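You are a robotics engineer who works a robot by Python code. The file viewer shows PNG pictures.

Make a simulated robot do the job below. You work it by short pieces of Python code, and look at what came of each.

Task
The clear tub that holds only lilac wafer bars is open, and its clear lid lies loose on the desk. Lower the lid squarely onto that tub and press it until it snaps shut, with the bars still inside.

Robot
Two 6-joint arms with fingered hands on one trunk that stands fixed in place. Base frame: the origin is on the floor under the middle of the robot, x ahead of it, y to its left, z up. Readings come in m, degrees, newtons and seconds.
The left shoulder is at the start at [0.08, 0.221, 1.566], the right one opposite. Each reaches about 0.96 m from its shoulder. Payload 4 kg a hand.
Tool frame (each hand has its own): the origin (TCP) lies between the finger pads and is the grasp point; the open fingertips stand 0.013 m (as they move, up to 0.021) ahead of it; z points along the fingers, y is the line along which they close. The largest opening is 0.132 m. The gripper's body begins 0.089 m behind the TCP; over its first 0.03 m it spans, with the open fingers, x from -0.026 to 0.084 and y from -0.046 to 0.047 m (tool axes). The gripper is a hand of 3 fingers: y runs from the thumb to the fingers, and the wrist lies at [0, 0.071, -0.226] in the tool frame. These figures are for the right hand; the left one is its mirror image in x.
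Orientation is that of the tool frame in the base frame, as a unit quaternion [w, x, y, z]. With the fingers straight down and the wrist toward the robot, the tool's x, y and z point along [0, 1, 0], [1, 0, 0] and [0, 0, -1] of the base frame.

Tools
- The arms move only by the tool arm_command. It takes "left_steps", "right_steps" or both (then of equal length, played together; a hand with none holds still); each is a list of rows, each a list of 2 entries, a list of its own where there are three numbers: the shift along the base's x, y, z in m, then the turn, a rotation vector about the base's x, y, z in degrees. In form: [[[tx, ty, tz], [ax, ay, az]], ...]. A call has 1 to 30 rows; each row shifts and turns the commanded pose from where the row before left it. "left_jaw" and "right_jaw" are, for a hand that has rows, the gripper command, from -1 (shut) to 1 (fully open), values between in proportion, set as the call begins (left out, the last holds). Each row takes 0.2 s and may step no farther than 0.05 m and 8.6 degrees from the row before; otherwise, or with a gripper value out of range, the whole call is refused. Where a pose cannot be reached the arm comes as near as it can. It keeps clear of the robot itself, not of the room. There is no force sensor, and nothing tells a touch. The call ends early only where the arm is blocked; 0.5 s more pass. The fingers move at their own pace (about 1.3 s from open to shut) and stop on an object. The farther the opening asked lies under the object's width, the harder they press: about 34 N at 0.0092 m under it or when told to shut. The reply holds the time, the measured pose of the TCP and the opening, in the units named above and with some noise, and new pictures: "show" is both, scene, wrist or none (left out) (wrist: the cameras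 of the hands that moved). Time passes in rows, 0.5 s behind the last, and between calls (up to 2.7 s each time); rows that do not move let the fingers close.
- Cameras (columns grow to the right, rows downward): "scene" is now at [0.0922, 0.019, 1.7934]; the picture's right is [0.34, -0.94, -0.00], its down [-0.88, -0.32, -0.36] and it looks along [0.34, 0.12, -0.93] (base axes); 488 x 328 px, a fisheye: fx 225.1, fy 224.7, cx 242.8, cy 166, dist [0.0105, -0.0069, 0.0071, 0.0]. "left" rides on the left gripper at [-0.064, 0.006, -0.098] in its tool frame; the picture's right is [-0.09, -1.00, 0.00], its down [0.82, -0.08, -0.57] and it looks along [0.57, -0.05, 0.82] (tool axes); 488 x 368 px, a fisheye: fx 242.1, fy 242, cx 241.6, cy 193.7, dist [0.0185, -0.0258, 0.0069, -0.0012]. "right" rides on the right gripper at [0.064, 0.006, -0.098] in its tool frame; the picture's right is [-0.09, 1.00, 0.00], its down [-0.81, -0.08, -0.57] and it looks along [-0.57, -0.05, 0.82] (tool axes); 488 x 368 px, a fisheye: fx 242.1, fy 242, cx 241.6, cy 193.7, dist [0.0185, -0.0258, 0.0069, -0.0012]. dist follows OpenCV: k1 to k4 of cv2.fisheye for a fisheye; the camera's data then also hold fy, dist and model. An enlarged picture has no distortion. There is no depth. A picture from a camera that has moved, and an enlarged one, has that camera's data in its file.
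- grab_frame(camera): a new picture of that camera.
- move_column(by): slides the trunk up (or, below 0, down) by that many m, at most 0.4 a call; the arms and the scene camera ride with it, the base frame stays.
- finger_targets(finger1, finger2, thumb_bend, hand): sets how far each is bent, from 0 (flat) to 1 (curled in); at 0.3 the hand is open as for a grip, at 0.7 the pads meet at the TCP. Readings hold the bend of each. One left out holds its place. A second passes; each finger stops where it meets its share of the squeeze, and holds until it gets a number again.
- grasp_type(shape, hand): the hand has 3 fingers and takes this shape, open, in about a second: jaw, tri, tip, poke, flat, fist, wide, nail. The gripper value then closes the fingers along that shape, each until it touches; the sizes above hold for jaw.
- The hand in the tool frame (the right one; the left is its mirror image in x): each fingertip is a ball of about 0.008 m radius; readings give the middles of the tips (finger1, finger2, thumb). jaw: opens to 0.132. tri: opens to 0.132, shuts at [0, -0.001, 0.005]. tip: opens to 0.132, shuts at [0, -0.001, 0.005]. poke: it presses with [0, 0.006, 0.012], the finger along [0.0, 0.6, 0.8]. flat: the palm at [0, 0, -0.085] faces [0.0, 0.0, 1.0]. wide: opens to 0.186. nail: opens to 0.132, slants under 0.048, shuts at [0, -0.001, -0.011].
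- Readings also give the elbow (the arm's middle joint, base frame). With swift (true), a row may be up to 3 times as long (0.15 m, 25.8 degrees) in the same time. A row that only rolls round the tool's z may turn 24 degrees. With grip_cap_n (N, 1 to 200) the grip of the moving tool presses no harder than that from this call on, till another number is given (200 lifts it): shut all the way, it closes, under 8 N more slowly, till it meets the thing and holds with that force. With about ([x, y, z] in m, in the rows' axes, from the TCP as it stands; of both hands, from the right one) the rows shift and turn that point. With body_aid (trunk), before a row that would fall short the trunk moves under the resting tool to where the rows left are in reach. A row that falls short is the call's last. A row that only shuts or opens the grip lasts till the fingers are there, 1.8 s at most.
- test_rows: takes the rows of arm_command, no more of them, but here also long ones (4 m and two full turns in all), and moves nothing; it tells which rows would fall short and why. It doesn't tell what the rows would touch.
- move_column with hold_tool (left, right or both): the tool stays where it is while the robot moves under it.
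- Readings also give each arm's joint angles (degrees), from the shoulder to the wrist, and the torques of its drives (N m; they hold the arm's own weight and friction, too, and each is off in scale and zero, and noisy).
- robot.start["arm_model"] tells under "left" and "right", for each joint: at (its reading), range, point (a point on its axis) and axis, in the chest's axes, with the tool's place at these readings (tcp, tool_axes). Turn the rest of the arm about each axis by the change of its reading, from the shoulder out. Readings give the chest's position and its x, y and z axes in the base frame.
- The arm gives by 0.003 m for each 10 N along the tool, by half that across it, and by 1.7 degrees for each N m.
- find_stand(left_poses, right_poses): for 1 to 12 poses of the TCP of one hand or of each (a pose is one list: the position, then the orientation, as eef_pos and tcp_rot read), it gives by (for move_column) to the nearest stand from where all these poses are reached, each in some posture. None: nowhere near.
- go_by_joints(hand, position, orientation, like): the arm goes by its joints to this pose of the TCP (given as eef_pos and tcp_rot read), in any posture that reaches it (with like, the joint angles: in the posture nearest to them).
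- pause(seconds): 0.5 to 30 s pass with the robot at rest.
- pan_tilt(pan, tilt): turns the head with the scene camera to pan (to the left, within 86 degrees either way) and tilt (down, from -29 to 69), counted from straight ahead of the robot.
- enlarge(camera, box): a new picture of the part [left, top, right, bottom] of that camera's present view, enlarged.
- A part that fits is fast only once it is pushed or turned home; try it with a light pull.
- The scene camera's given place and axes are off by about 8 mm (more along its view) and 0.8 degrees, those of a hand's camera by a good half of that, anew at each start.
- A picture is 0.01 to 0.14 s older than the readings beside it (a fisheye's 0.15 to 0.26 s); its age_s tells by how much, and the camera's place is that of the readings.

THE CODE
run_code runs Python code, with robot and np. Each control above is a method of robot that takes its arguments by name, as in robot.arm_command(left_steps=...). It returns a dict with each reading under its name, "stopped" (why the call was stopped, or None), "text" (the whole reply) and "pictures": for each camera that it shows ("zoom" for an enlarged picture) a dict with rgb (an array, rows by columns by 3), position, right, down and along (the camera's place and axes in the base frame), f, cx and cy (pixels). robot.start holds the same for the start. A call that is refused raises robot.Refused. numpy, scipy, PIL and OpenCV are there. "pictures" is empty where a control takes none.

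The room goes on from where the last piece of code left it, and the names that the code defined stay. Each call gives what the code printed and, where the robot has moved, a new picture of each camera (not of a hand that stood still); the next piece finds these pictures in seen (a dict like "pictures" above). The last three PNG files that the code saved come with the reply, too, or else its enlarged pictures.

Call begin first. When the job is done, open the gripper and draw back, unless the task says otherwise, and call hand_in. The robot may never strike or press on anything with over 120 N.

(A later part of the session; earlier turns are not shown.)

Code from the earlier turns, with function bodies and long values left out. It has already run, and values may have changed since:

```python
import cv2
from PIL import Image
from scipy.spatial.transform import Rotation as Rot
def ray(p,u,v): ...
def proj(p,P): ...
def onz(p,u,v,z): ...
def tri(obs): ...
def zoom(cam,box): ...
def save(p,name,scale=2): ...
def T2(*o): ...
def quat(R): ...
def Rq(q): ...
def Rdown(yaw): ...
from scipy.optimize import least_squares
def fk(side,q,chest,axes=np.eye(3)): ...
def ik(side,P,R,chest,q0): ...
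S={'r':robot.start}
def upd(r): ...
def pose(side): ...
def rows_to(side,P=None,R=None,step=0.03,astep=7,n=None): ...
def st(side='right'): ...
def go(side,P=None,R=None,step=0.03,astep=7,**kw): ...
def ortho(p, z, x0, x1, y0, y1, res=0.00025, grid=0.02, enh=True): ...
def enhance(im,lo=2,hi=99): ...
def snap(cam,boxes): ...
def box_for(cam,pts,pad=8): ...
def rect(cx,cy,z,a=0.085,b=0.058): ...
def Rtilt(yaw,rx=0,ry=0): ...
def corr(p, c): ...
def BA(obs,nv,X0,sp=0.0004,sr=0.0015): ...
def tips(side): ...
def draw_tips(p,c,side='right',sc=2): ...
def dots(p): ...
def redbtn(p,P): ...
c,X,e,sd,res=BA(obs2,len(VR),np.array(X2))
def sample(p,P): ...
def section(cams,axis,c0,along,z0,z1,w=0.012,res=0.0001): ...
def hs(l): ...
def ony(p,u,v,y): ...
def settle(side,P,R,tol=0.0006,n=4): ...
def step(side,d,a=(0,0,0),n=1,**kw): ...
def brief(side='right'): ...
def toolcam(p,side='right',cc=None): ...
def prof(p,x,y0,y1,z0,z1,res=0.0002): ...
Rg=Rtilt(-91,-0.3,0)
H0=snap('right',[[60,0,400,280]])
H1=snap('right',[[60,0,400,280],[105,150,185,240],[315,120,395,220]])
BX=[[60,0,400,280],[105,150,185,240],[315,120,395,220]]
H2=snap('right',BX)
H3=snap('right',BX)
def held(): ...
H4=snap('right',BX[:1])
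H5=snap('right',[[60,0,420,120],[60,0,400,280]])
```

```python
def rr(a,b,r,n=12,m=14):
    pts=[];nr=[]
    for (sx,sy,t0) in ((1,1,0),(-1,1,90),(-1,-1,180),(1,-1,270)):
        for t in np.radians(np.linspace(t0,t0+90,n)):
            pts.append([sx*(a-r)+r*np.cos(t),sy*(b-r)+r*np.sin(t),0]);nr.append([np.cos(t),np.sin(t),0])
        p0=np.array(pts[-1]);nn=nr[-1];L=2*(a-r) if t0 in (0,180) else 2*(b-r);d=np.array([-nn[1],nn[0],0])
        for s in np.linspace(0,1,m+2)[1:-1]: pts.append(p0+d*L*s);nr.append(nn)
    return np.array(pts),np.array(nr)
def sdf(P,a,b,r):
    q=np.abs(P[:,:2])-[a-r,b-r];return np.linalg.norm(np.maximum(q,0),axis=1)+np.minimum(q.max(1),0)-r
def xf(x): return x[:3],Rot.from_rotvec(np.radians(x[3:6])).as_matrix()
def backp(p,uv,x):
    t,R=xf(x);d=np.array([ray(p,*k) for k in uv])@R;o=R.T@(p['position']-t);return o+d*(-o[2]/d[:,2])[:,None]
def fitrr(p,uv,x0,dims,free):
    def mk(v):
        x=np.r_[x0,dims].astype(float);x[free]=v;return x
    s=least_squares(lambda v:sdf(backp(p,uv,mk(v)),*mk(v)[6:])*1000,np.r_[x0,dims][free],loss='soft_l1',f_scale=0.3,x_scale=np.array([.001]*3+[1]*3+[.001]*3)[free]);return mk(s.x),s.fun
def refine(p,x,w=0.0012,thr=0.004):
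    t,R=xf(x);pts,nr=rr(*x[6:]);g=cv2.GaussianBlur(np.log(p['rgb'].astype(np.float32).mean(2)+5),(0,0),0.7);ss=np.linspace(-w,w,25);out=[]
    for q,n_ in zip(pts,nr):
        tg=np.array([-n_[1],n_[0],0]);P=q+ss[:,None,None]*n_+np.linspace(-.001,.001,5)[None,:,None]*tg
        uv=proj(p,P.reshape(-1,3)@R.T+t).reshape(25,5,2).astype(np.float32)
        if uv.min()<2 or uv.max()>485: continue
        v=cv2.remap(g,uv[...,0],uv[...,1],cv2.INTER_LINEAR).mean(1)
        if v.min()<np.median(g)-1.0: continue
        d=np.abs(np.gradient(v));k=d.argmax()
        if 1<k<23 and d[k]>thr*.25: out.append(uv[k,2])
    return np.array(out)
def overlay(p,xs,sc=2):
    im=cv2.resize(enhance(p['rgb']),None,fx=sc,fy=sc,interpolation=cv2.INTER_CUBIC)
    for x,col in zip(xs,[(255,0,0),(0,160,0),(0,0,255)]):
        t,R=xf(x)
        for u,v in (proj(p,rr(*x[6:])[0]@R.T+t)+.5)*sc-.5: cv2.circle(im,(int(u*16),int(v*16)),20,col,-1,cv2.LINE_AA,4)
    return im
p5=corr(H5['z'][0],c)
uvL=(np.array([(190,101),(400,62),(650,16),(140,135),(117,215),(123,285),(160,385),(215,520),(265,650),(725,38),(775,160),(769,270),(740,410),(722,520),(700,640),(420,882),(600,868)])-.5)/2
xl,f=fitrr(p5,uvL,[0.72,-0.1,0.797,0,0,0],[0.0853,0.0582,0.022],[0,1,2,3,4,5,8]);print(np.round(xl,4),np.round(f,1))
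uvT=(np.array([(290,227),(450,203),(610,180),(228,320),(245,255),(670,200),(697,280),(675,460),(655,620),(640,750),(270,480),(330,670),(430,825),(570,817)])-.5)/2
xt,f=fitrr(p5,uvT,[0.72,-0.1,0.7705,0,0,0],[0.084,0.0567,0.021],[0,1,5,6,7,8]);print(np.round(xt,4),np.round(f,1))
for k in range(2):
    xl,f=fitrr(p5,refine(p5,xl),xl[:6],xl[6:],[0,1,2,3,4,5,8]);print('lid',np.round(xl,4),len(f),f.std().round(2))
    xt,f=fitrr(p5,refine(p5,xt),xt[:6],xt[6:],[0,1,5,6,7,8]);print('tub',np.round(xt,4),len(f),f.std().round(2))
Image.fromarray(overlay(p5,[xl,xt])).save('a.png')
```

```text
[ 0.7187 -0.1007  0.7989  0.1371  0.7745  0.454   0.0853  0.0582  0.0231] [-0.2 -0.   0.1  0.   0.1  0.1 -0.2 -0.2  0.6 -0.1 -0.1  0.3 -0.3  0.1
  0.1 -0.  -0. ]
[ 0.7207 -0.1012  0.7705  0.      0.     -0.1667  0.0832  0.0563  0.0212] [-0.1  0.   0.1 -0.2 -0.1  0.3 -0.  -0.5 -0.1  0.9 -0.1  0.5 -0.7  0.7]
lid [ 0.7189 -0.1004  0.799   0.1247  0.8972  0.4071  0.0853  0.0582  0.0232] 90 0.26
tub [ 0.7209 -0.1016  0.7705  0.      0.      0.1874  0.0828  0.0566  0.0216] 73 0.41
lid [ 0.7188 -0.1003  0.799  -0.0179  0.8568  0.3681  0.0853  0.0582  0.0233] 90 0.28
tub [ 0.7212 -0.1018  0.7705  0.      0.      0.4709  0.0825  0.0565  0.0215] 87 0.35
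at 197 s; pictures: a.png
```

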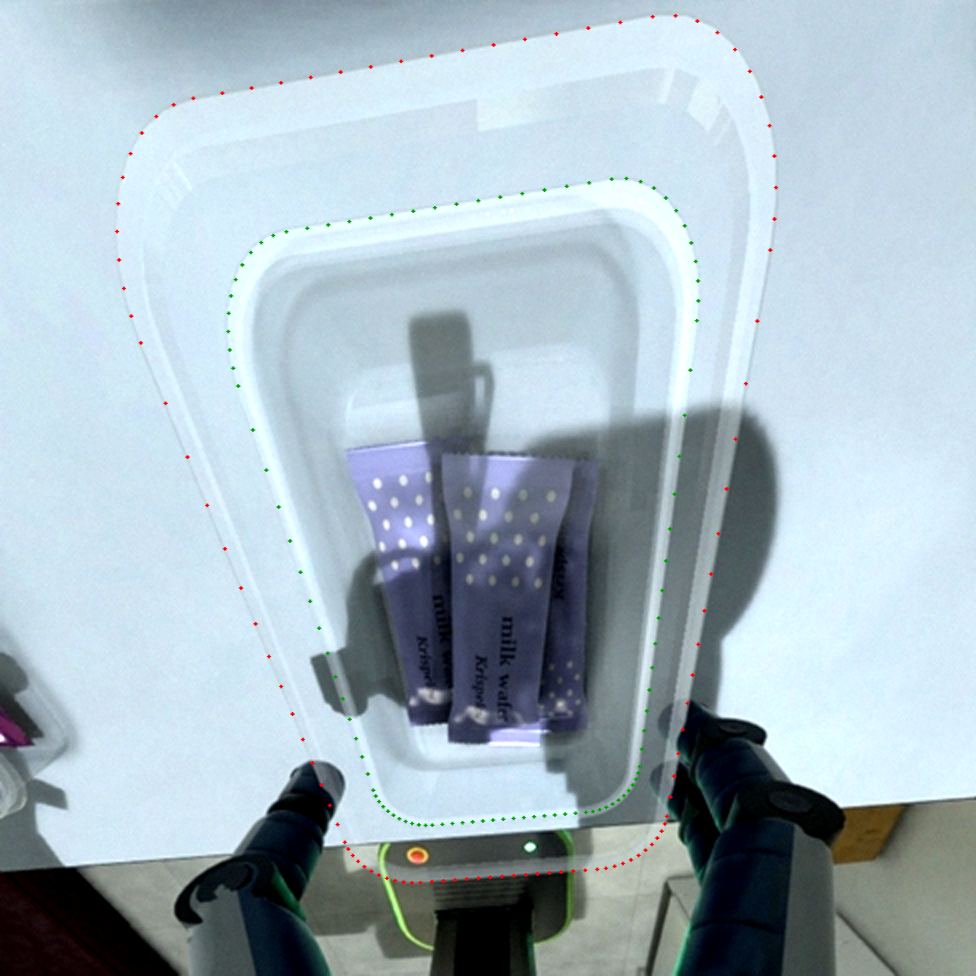

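```python
TUB=np.array([0.7202,-0.1013,0.7705])
def lid_tool(xl):
    P,R=pose('right');t,Rl=xf(xl);return R.T@(t-P),R.T@Rl
def lid_world(lt):
    P,R=pose('right');return np.r_[P+R@lt[0],np.degrees(Rot.from_matrix(R@lt[1]).as_rotvec())]
LT=lid_tool(xl);print(LT[0])
def move_lid(xl,target,rot=(0,0,0),n=3):
    P,R=pose('right');t,Rl=xf(xl);a=np.degrees(Rot.from_matrix(Rot.from_rotvec(np.radians(rot)).as_matrix()@Rl.T).as_rotvec())
    dR=Rot.from_rotvec(np.radians(a)).as_matrix();d=np.array(target)-dR@(t-P)-P
    print('move',np.round(d*1000,1),np.round(a,2));step('right',d,a,n=n)
def measure(tubfit=True):
    global xl,xt,LT,pM
    upd(robot.pause(seconds=0.5));pM=corr(zoom('right',[60,0,420,120]),c)
    x=np.r_[lid_world(LT),xl[6:]]
    for w in (0.0018,0.0012,0.001):
        x,f=fitrr(pM,refine(pM,x,w),x[:6],x[6:],[0,1,2,3,4,5])
    xl=x;LT=lid_tool(xl);print('lid',np.round(xl[:6],4),len(f),f.std().round(2),'in tool',np.round(LT[0],4))
    x=np.r_[TUB,0,0,0,0.0835,0.0566,0.0215]
    if tubfit:
        for w in (0.0015,0.001):
            x,f=fitrr(pM,refine(pM,x,w),x[:6],x[6:],[0,1,5])
        print('tub',np.round(x[:6],4),len(f),f.std().round(2))
    xt=x
move_lid(xl,[TUB[0],TUB[1],0.786],(0,-0.3,0),n=4);measure();brief()
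Image.fromarray(overlay(pM,[xl,xt])).save('a.png')
```

```text
[ 0.04389885  0.0008119  -0.00251895]
move [  1.5  -0.7 -13.9] [ 0.02 -1.16 -0.37]
lid [ 0.7209 -0.101   0.7871 -0.3573 -0.0863 -0.0401] 85 0.26 in tool [ 0.0445  0.0006 -0.0024]
tub [ 0.7209 -0.101   0.7705  0.      0.      0.4697] 91 0.38
[ 0.6766 -0.1     0.7824] [ 0.052 -0.01  -0.999] yaw -90.6 w 0.1156 tau [-1.73, 21.77, -0.18, 5.74, 0.43, 0.2, 0.02] tipz [0.7786 0.7769 0.777 ] [0.36, 0.36, 0.35]
at 199 s; pictures: scene, right, a.png
```

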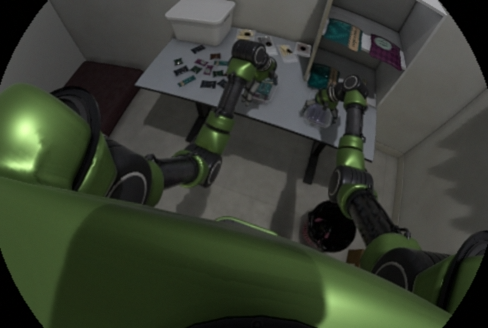

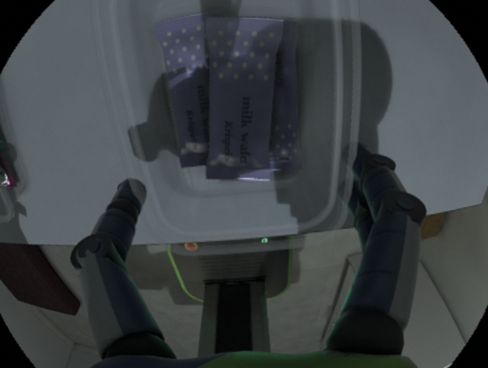

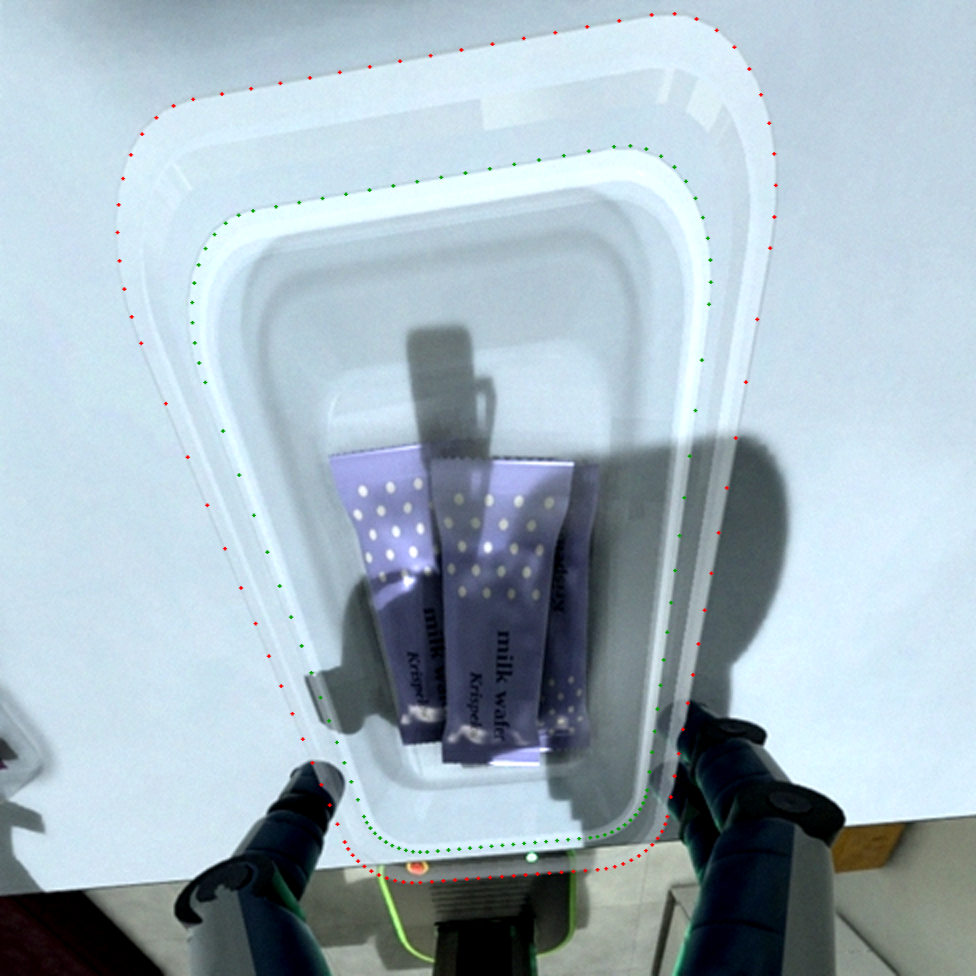

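```python
TUB=np.array([0.7205,-0.1011,0.7705])
move_lid(xl,[TUB[0],TUB[1],0.779],(0,-0.1,0.15),n=4);brief();measure();brief()
Image.fromarray(overlay(pM,[xl,xt])).save('a.png')
h=snap('right',BX[1:]);Image.fromarray(np.hstack([enhance(z['rgb']) for z in h['z']])).save('b.png')
```

```text
move [-0.4 -0.2 -8.1] [ 0.36 -0.01  0.19]
[ 0.6785 -0.101   0.7752] [ 0.056  0.004 -0.998] yaw -90.0 w 0.1156 tau [-1.47, 21.22, -0.23, 5.4, 0.49, 0.26, -0.03] tipz [0.7705 0.7688 0.7707] [0.36, 0.36, 0.35]
lid [ 0.7219 -0.1007  0.7791  0.2592 -0.2946  0.3682] 87 0.24 in tool [ 0.0435 -0.0004 -0.0016]
tub [ 0.7216 -0.1008  0.7705  0.      0.      0.1748] 72 0.39
[ 0.6785 -0.1011  0.7751] [ 0.056  0.004 -0.998] yaw -90.0 w 0.1156 tau [-1.77, 21.19, -0.26, 5.71, 0.46, 0.18, 0.01] tipz [0.7704 0.7687 0.7706] [0.36, 0.36, 0.35]
at 201 s; pictures: scene, right, a.png, b.png
```

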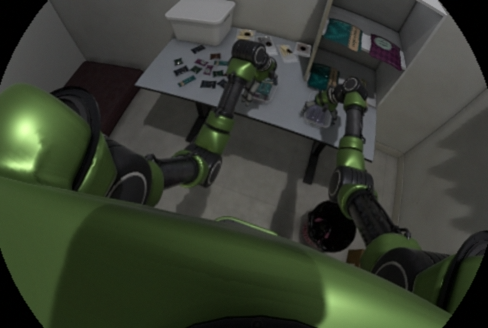

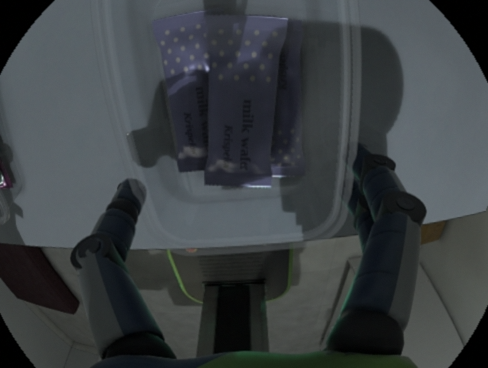

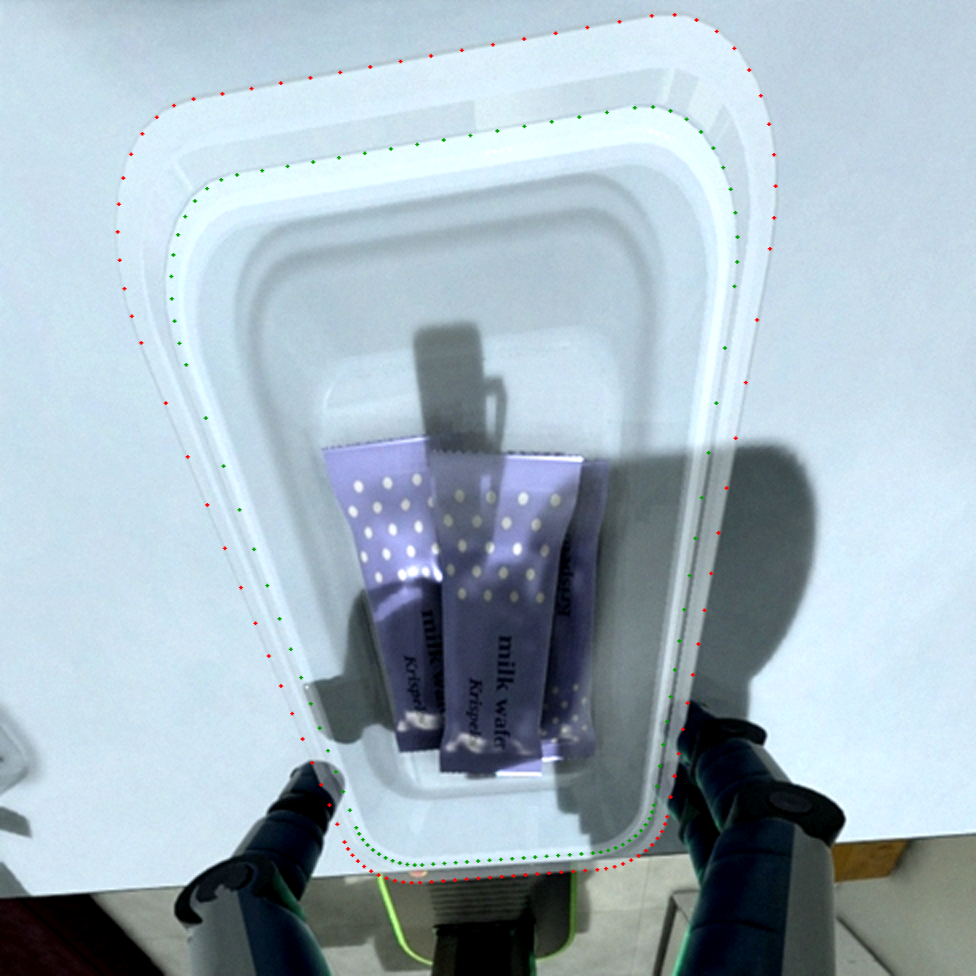

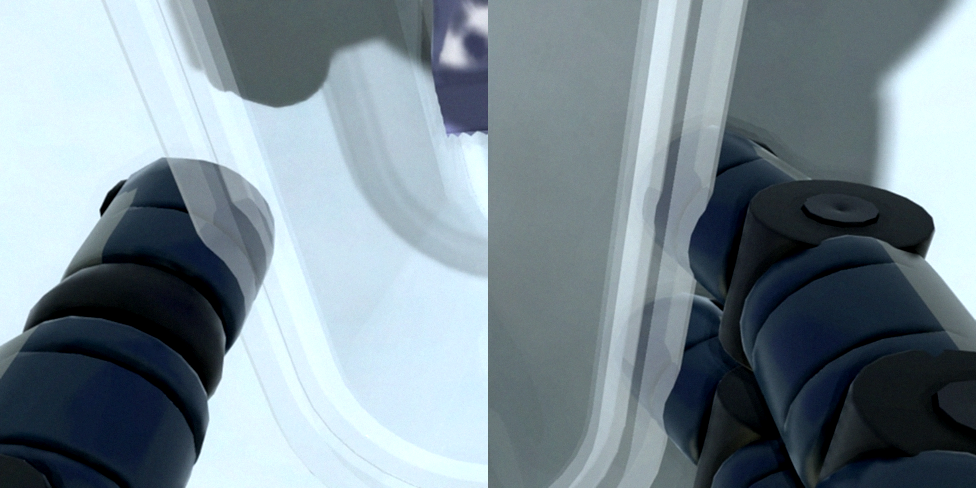

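```python
step('right',[-0.0005,0,-0.0035],[-0.15,0.15,-0.1],n=2);brief()
step('right',[0,0,-0.003],n=2);brief();measure();brief()
Image.fromarray(overlay(pM,[xl,xt])).save('a.png');save(enhance(pM['rgb']),'c.png')
h=snap('right',BX[1:]);Image.fromarray(np.hstack([enhance(z['rgb']) for z in h['z']])).save('b.png')
```

```text
[ 0.6773 -0.1008  0.7712] [ 0.056  0.004 -0.998] yaw -90.0 w 0.1156 tau [-2.03, 21.14, -0.27, 5.41, 0.45, 0.27, -0.02] tipz [0.7665 0.7648 0.7667] [0.36, 0.36, 0.35]
[ 0.6786 -0.1005  0.7697] [ 0.058  0.002 -0.998] yaw -90.0 w 0.1155 tau [-1.9, 21.0, -0.29, 4.9, 0.32, 0.26, 0.0] tipz [0.7652 0.764  0.765 ] [0.36, 0.36, 0.35]
lid [ 0.7166 -0.0997  0.7743 -0.4797 -4.0257  0.9532] 53 0.32 in tool [ 0.0383 -0.0008 -0.0026]
tub [ 0.7208 -0.1019  0.7705  0.      0.      0.5468] 87 0.26
[ 0.6785 -0.1005  0.7695] [ 0.058  0.    -0.998] yaw -90.0 w 0.1155 tau [-1.8, 20.62, -0.28, 4.96, 0.39, 0.13, 0.05] tipz [0.7651 0.7639 0.7647] [0.36, 0.36, 0.35]
at 203 s; pictures: scene, right, a.png, c.png, b.png
```

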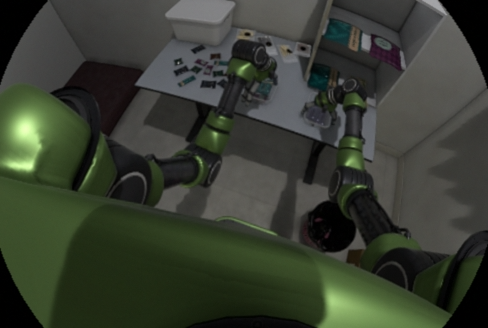

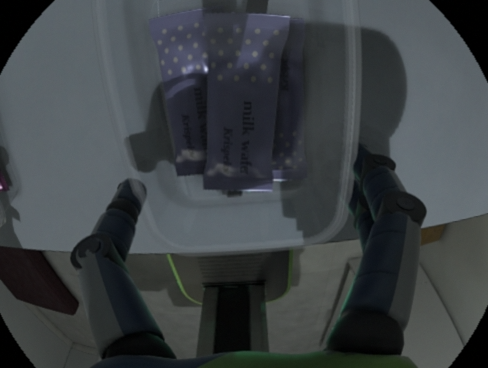

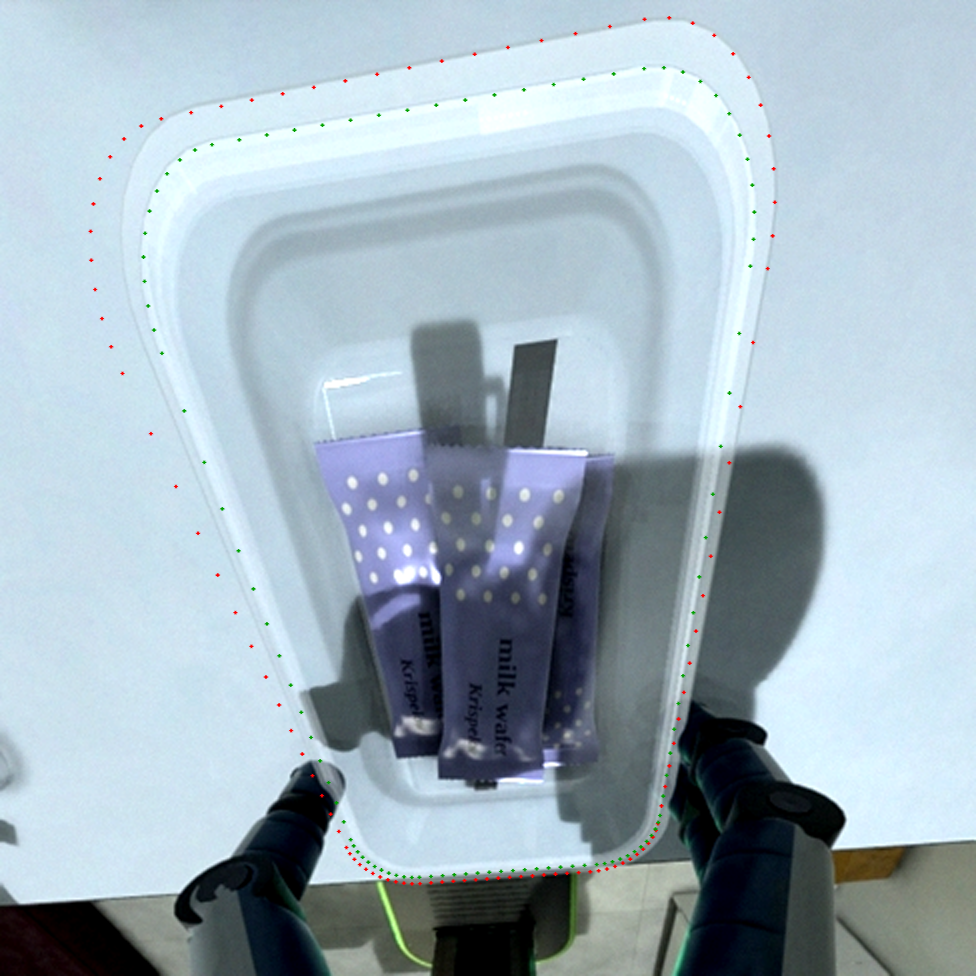

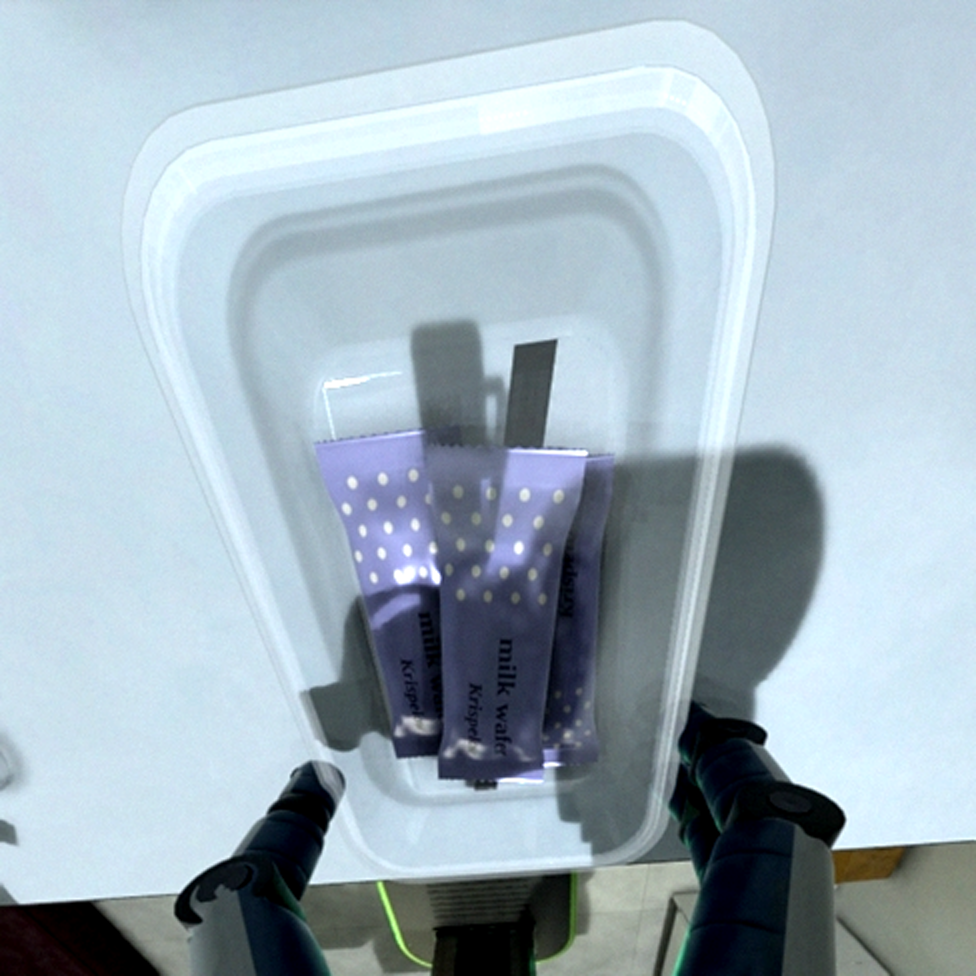

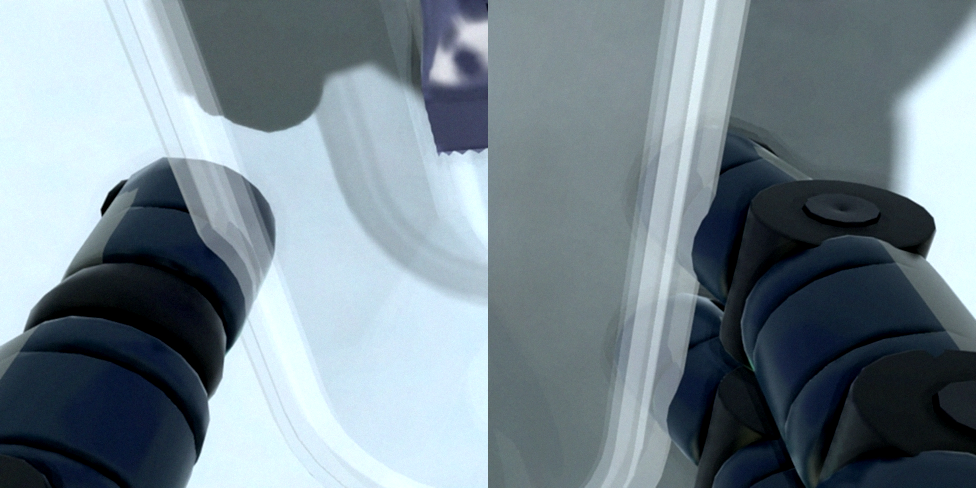

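```python
uvL=(np.array([(190,106),(400,67),(650,20),(145,138),(121,215),(127,285),(162,385),(216,520),(265,650),(725,42),(775,170),(769,270),(741,410),(723,520),(700,640),(420,883),(600,869)])-.5)/2
xl,f=fitrr(pM,uvL,[0.7215,-0.101,0.774,0,0,0],[0.0853,0.0582,0.0232],[0,1,2,3,4,5]);print(np.round(xl,4),np.round(f,1))
xl,f=fitrr(pM,refine(pM,xl,0.0006),xl[:6],xl[6:],[0,1,2,3,4,5]);print(np.round(xl,4),len(f),f.std())
LT=lid_tool(xl);print(LT[0])
x,f=fitrr(pM,refine(pM,xt,0.0007),xt[:6],xt[6:],[0,1,2,5]);print('tub',np.round(x,4),len(f),f.std())
# same lid model on the picture where it lay flat on the desk
pH=corr(H1['z'][0],c);x=np.array([0.6165,-0.274,0.731,0,0,-1,0.0853,0.0582,0.0232])
for w in (0.0015,0.001): x,f=fitrr(pH,refine(pH,x,w),x[:6],x[6:],[0,1,2,3,4,5])
print('flat ref',np.round(x,4),len(f),f.std())
Image.fromarray(overlay(pM,[xl,xt])).save('a.png')
```

```text
[ 0.7212 -0.1026  0.7726  0.3462 -0.2771  0.6021  0.0853  0.0582  0.0232] [-0.2 -0.1  0.2  0.   0.1 -0.  -0.2 -0.1  0.8  0.  -0.1  0.3 -0.2  0.2
 -0.   0.  -0.1]
[ 0.7215 -0.1026  0.7726  0.2399  0.1344  0.7633  0.0853  0.0582  0.0232] 72 0.17175262880645528
[ 0.0430664   0.00206809 -0.00062872]
tub [ 0.7208 -0.1018  0.7708  0.      0.      0.4458  0.0835  0.0566  0.0215] 80 0.15343317442861806
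flat ref [ 0.6096 -0.2729  0.729  -0.2583 -1.905  -0.136   0.0853  0.0582  0.0232] 38 0.3448741914722318
at 203 s; pictures: a.png
```

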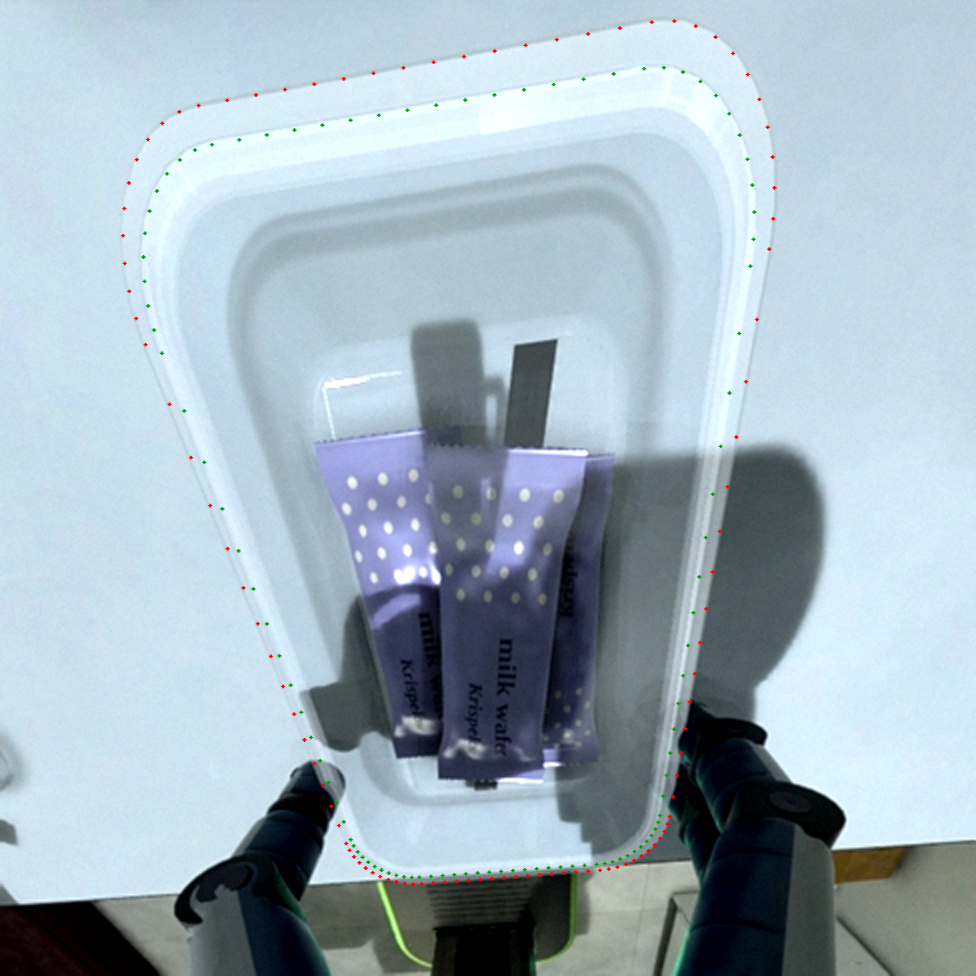

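```python
step('right',[-0.0004,0,-0.0015],n=2);brief()
upd(robot.pause(seconds=0.5));K0=snap('right',[[60,0,420,120]])
step('right',[0,0,0],right_jaw=1);upd(robot.pause(seconds=0.6));brief()
K1=snap('right',[[60,0,420,120]]+BX[1:])
Image.fromarray(np.hstack([enhance(K0['z'][0]['rgb']),enhance(K1['z'][0]['rgb'])])).save('a.png');save(enhance(K1['z'][0]['rgb']),'c.png')
Image.fromarray(np.hstack([enhance(z['rgb']) for z in K1['z'][1:]])).save('b.png')
```

```text
[ 0.677  -0.1001  0.7684] [ 0.058  0.    -0.998] yaw -90.0 w 0.1153 tau [-2.26, 19.12, -0.35, 4.2, 0.43, 0.22, 0.01] tipz [0.764  0.7628 0.7636] [0.36, 0.36, 0.35]
[ 0.6773 -0.0995  0.7672] [ 0.056  0.004 -0.998] yaw -90.1 w 0.1313 tau [-1.75, 21.57, -0.22, 5.59, 0.46, 0.19, 0.03] tipz [0.7622 0.7615 0.7635] [0.3, 0.3, 0.3]
at 206 s; pictures: scene, right, a.png, c.png, b.png
```

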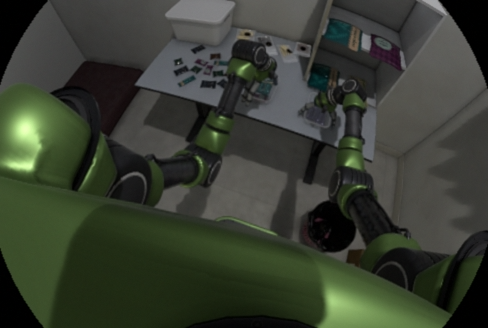

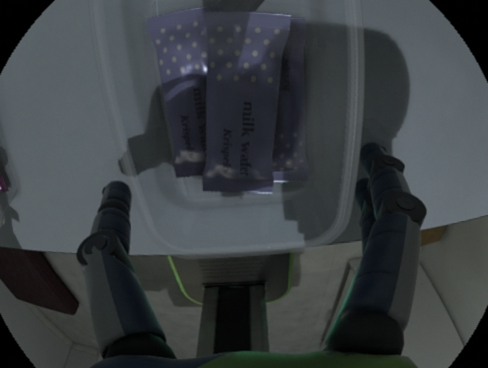

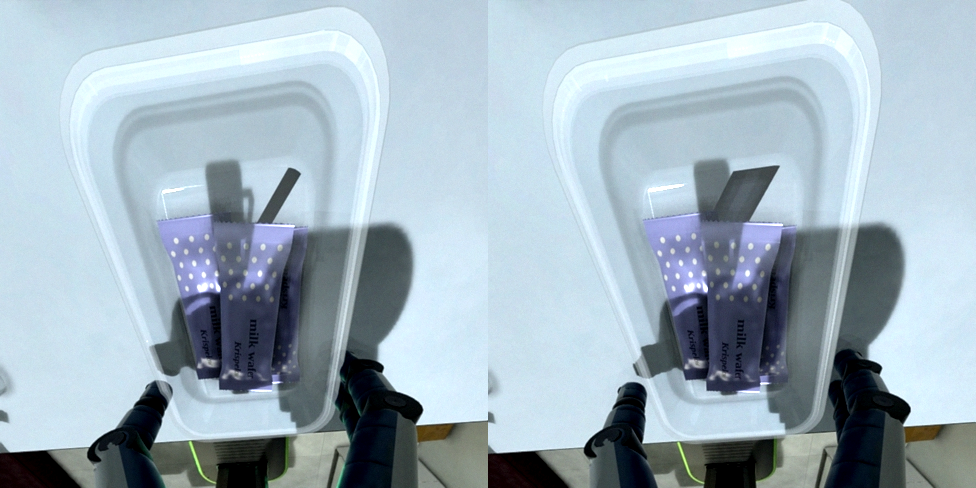

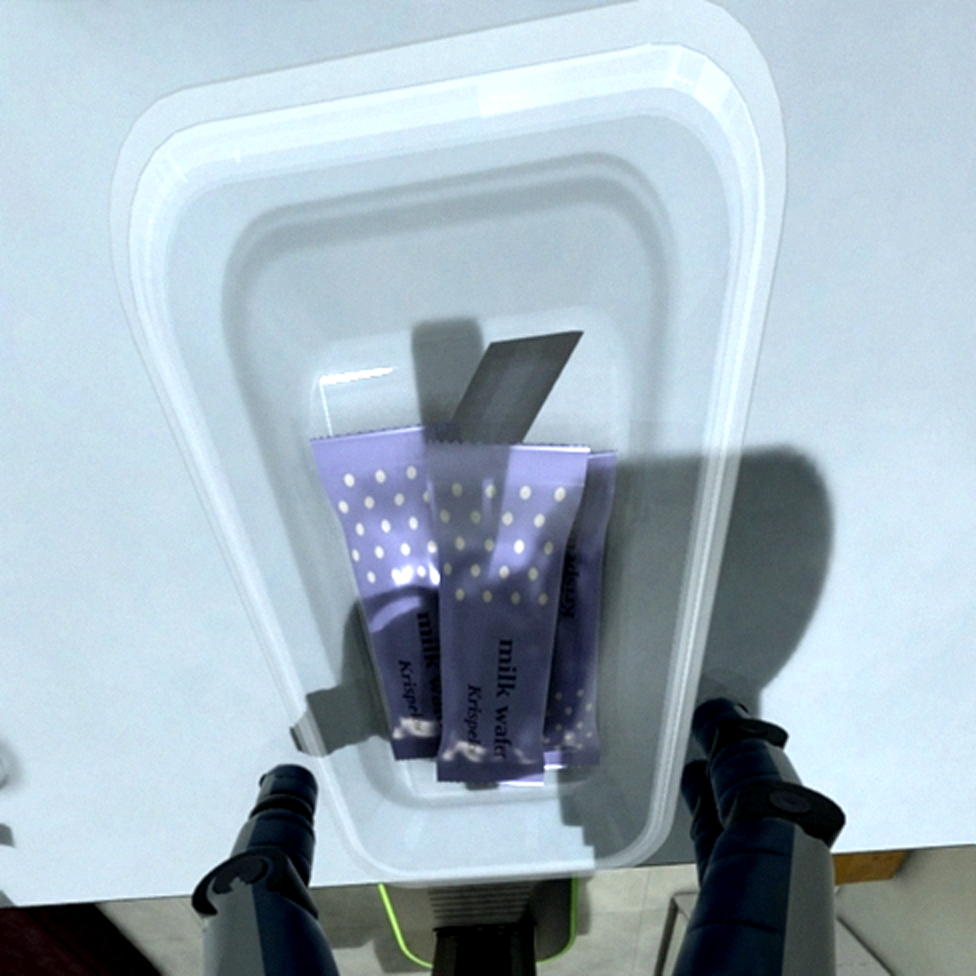

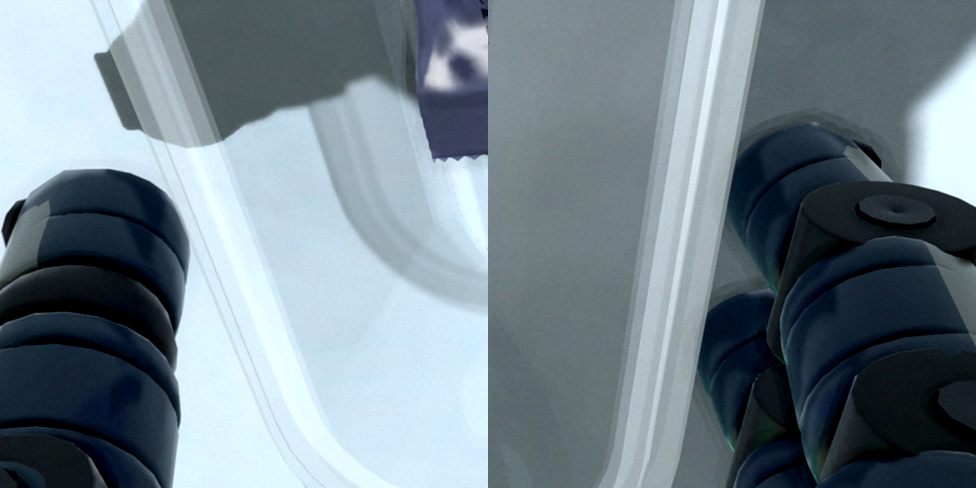

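```python
step('right',[0,0,0.045],n=9);brief()
Ptop,Rtop=[0.72,-0.095,0.85],Rtilt(-90,0,-25)
def topview():
    go('right',Ptop,Rtop);upd(robot.pause(seconds=0.6))
    return snap('right',[box_for('right',rect(.7205,-.1012,.772,.087,.06),3)])
TV0=topview()
Pside,Rside=[0.715,-0.21,0.768],Rtilt(-180,52,0)
def sideview():
    go('right',[0.70,-0.23,0.85],Rtilt(-150,20,0));
    t=robot.test_rows(right_steps=rows_to('right',Pside,Rside))['text'];print(t)
    go('right',Pside,Rside,step=0.02);upd(robot.pause(seconds=0.6))
    return snap('right',[box_for('right',rect(.7205,-.1012,.78,.087,.06)+rect(.7205,-.1012,.73,.087,.06),3),box_for('right',[[.63,-.16,.755],[.68,-.16,.785],[.63,-.04,.785]],3),box_for('right',[[.81,-.16,.755],[.76,-.16,.785],[.81,-.04,.785]],3)])
SV0=sideview()
def up(p): return enhance(p['rgb'])[::-1,::-1].copy()
Image.fromarray(ortho(corr(TV0['z'][0],c),0.772,0.62,0.82,-0.175,-0.03,res=0.0002)).save('a.png')
save(up(SV0['z'][0]),'b.png');save(np.hstack([up(z) for z in SV0['z'][1:]]),'c.png',1.5)
```

```text
[ 0.6775 -0.1003  0.81  ] [ 0.056  0.004 -0.998] yaw -90.1 w 0.1313 tau [-1.67, 22.1, -0.23, 5.75, 0.46, 0.11, 0.06] tipz [0.805  0.8043 0.8063] [0.3, 0.3, 0.3]
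right t 209.5 pos [ 0.717  -0.0948  0.8502] yaw -89.99 z [ 0.422 -0.007 -0.907] w 0.1313 q [-6.0, 28.1, 0.0, 82.6, 37.3, -83.4, 91.6] tau [-2.19, 19.89, -0.22, 5.95, 0.3, 0.53, -0.06] chest [0.0041, 0.0003, 1.2862]
right t 212.7 pos [ 0.7007 -0.2302  0.8515] yaw -151.72 z [-0.002  0.342 -0.94 ] w 0.1313 q [12.1, 32.1, 0.0, 75.0, 43.3, -76.8, 146.2] tau [-1.4, 21.42, -0.25, 5.48, 0.44, 0.33, 0.11] chest [0.0038, -0.0012, 1.285]
every row is in reach
right fingertips at the last pose, as now bent (base frame): [[0.641, -0.214, 0.755], [0.641, -0.199, 0.774], [0.79, -0.207, 0.766]]
right t 214.6 pos [ 0.7155 -0.2107  0.7671] yaw 179.96 z [ 0.001  0.787 -0.617] w 0.1313 q [16.5, 37.2, 0.0, 41.9, 63.6, -58.2, 157.7] tau [-1.68, 21.8, -0.2, 5.6, 0.71, 0.13, 0.23] chest [0.004, -0.0013, 1.285]
at 215 s; pictures: scene, right, a.png, b.png, c.png
```

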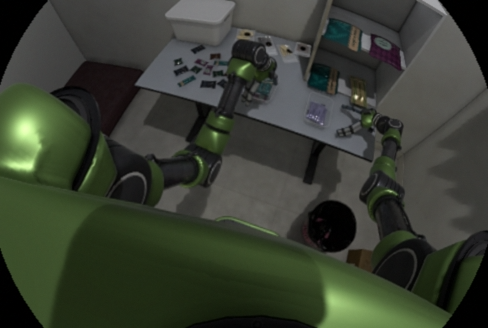

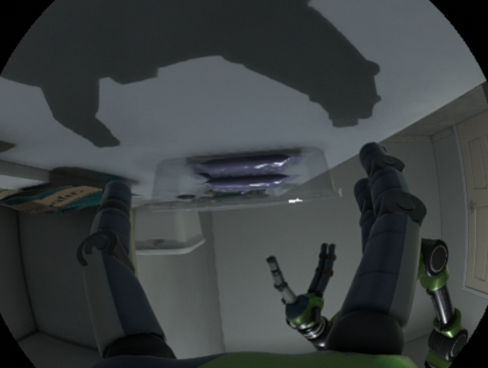

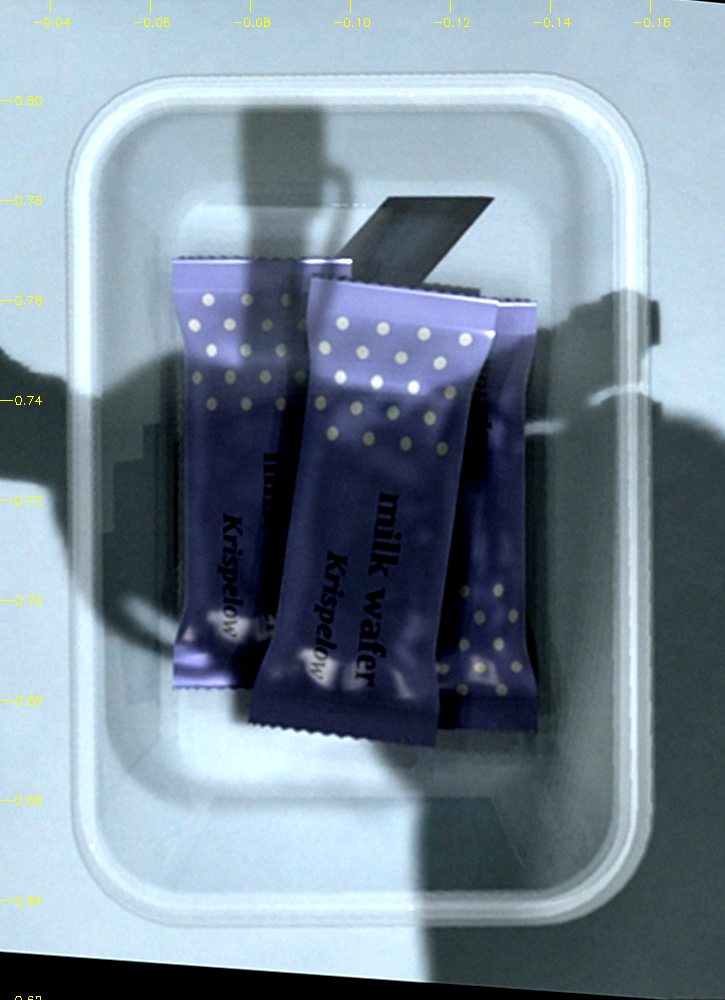

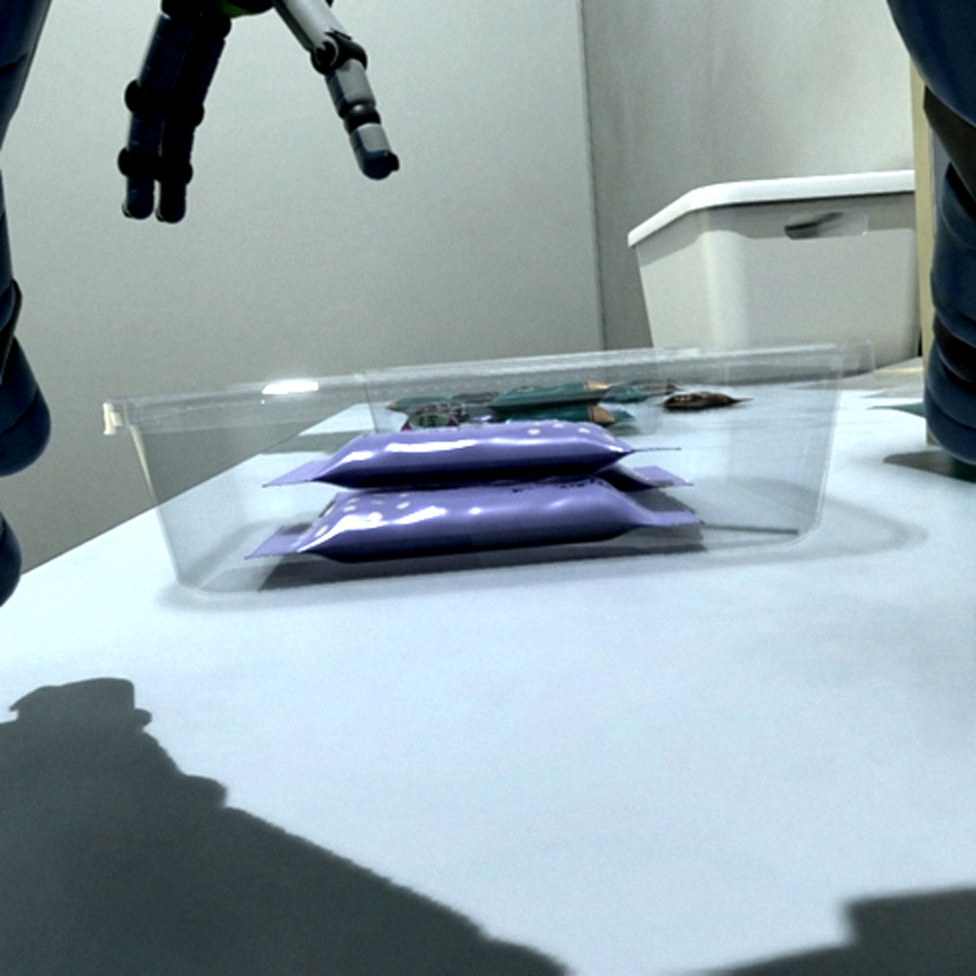

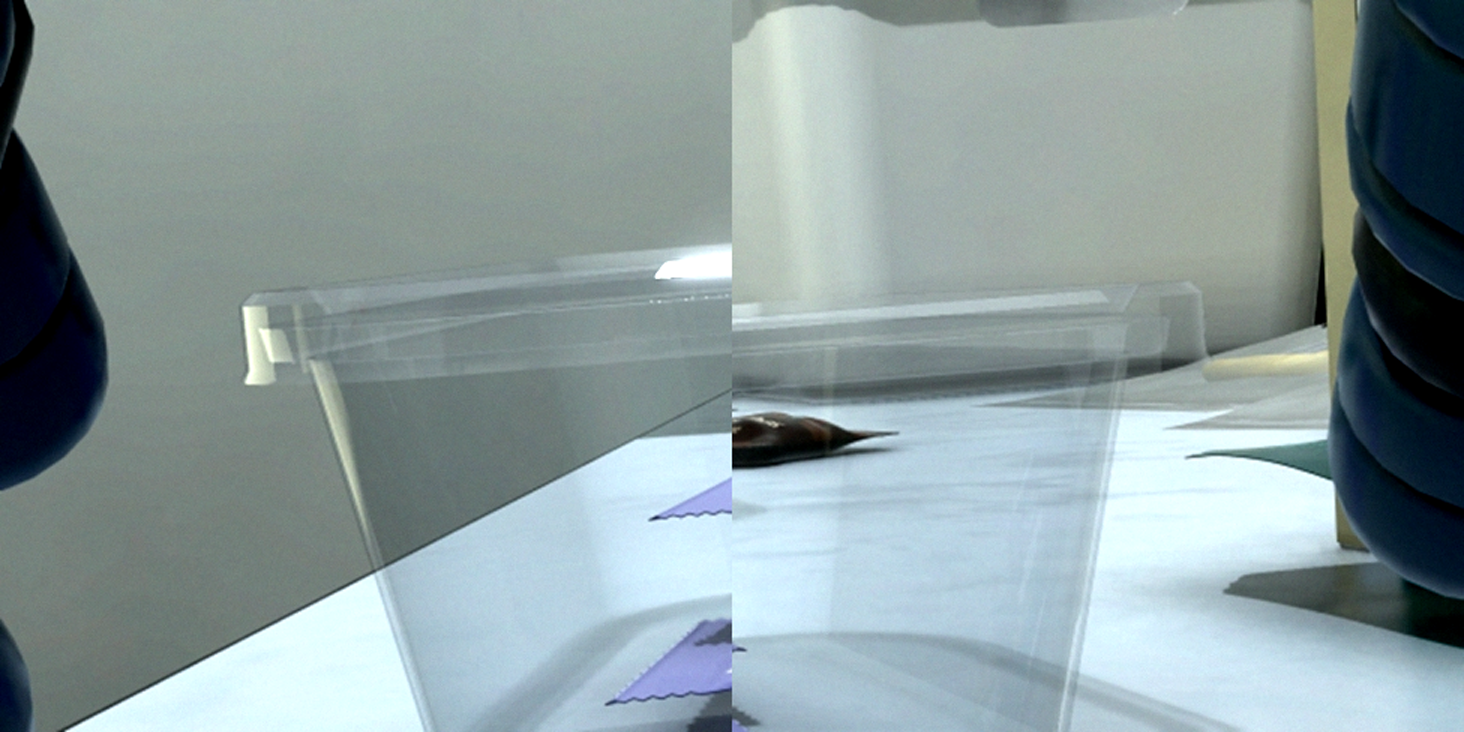

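```python
go('right',[0.70,-0.23,0.85],Rtilt(-150,20,0),step=0.02)
go('right',[0.7205,-0.1015,0.83],Rdown(-90))
r=upd(robot.move_column(by=-0.04,hold_tool='both'));st()
r=step('right',[0,0,0],right_jaw=-1,grip_cap_n=200);upd(robot.pause(seconds=0.6));brief();print(S['r']['right_fingertips'])
a=robot.grab_frame(camera='right')['pictures']['right'];sa=zoom('scene',[290,50,380,130])
upd(robot.grasp_type(shape='fist',hand='right'));upd(robot.pause(seconds=0.6));brief();print(S['r']['right_fingertips'])
b=robot.grab_frame(camera='right')['pictures']['right'];sb=zoom('scene',[290,50,380,130])
Image.fromarray(np.vstack([np.hstack([enhance(a['rgb']),enhance(b['rgb'])]),np.hstack([enhance(sa['rgb']),enhance(sb['rgb'])])])).save('a.png')
```

```text
right t 217.1 pos [ 0.7004 -0.2305  0.8507] yaw -151.7 z [ 0.002  0.349 -0.937] w 0.1313 q [12.3, 31.9, 0.0, 75.2, 43.8, -76.8, 145.9] tau [-2.17, 21.93, -0.3, 5.4, 0.46, 0.34, 0.05] chest [0.0036, -0.0009, 1.2849]
right t 219.6 pos [ 0.7208 -0.1014  0.8287] yaw -90.0 z [-0.002 -0.002 -1.   ] w 0.1313 q [-4.4, 45.8, 0.0, 51.4, 39.8, -92.7, 97.9] tau [-2.0, 24.83, -0.27, 5.31, 0.45, 0.06, 0.0] chest [0.0034, 0.0009, 1.2861]
right t 220.9 pos [ 0.7207 -0.1019  0.8306] yaw -90.0 z [-0.002 -0.    -1.   ] w 0.1313 q [-4.4, 46.5, 0.0, 56.4, 40.2, -97.2, 101.6] tau [-1.7, 24.85, -0.1, 5.23, 0.37, 0.25, -0.01] chest [0.0045, -0.0003, 1.2491]
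[ 0.7217 -0.1011  0.8293] [-0.002 -0.    -1.   ] yaw -90.0 w 0.0002 tau [-1.75, 24.48, -0.26, 5.49, 0.45, 0.18, 0.05] tipz [0.8284 0.8286 0.8302] [0.75, 0.75, 0.76]
[[0.0121, -0.0035, 0.0009], [-0.0125, -0.0026, 0.0007], [0.0001, 0.0022, -0.0009]]
[ 0.7217 -0.1011  0.8293] [-0.002 -0.    -1.   ] yaw -90.0 w 0.0002 tau [-1.78, 24.48, -0.31, 5.54, 0.46, 0.18, 0.02] tipz [0.9041 0.9042 0.8218] [1.0, 1.0, 0.7]
[[0.0125, -0.0341, -0.0748], [-0.0117, -0.0347, -0.0749], [0.0, -0.0007, 0.0075]]
at 229 s; pictures: scene, right, a.png
```

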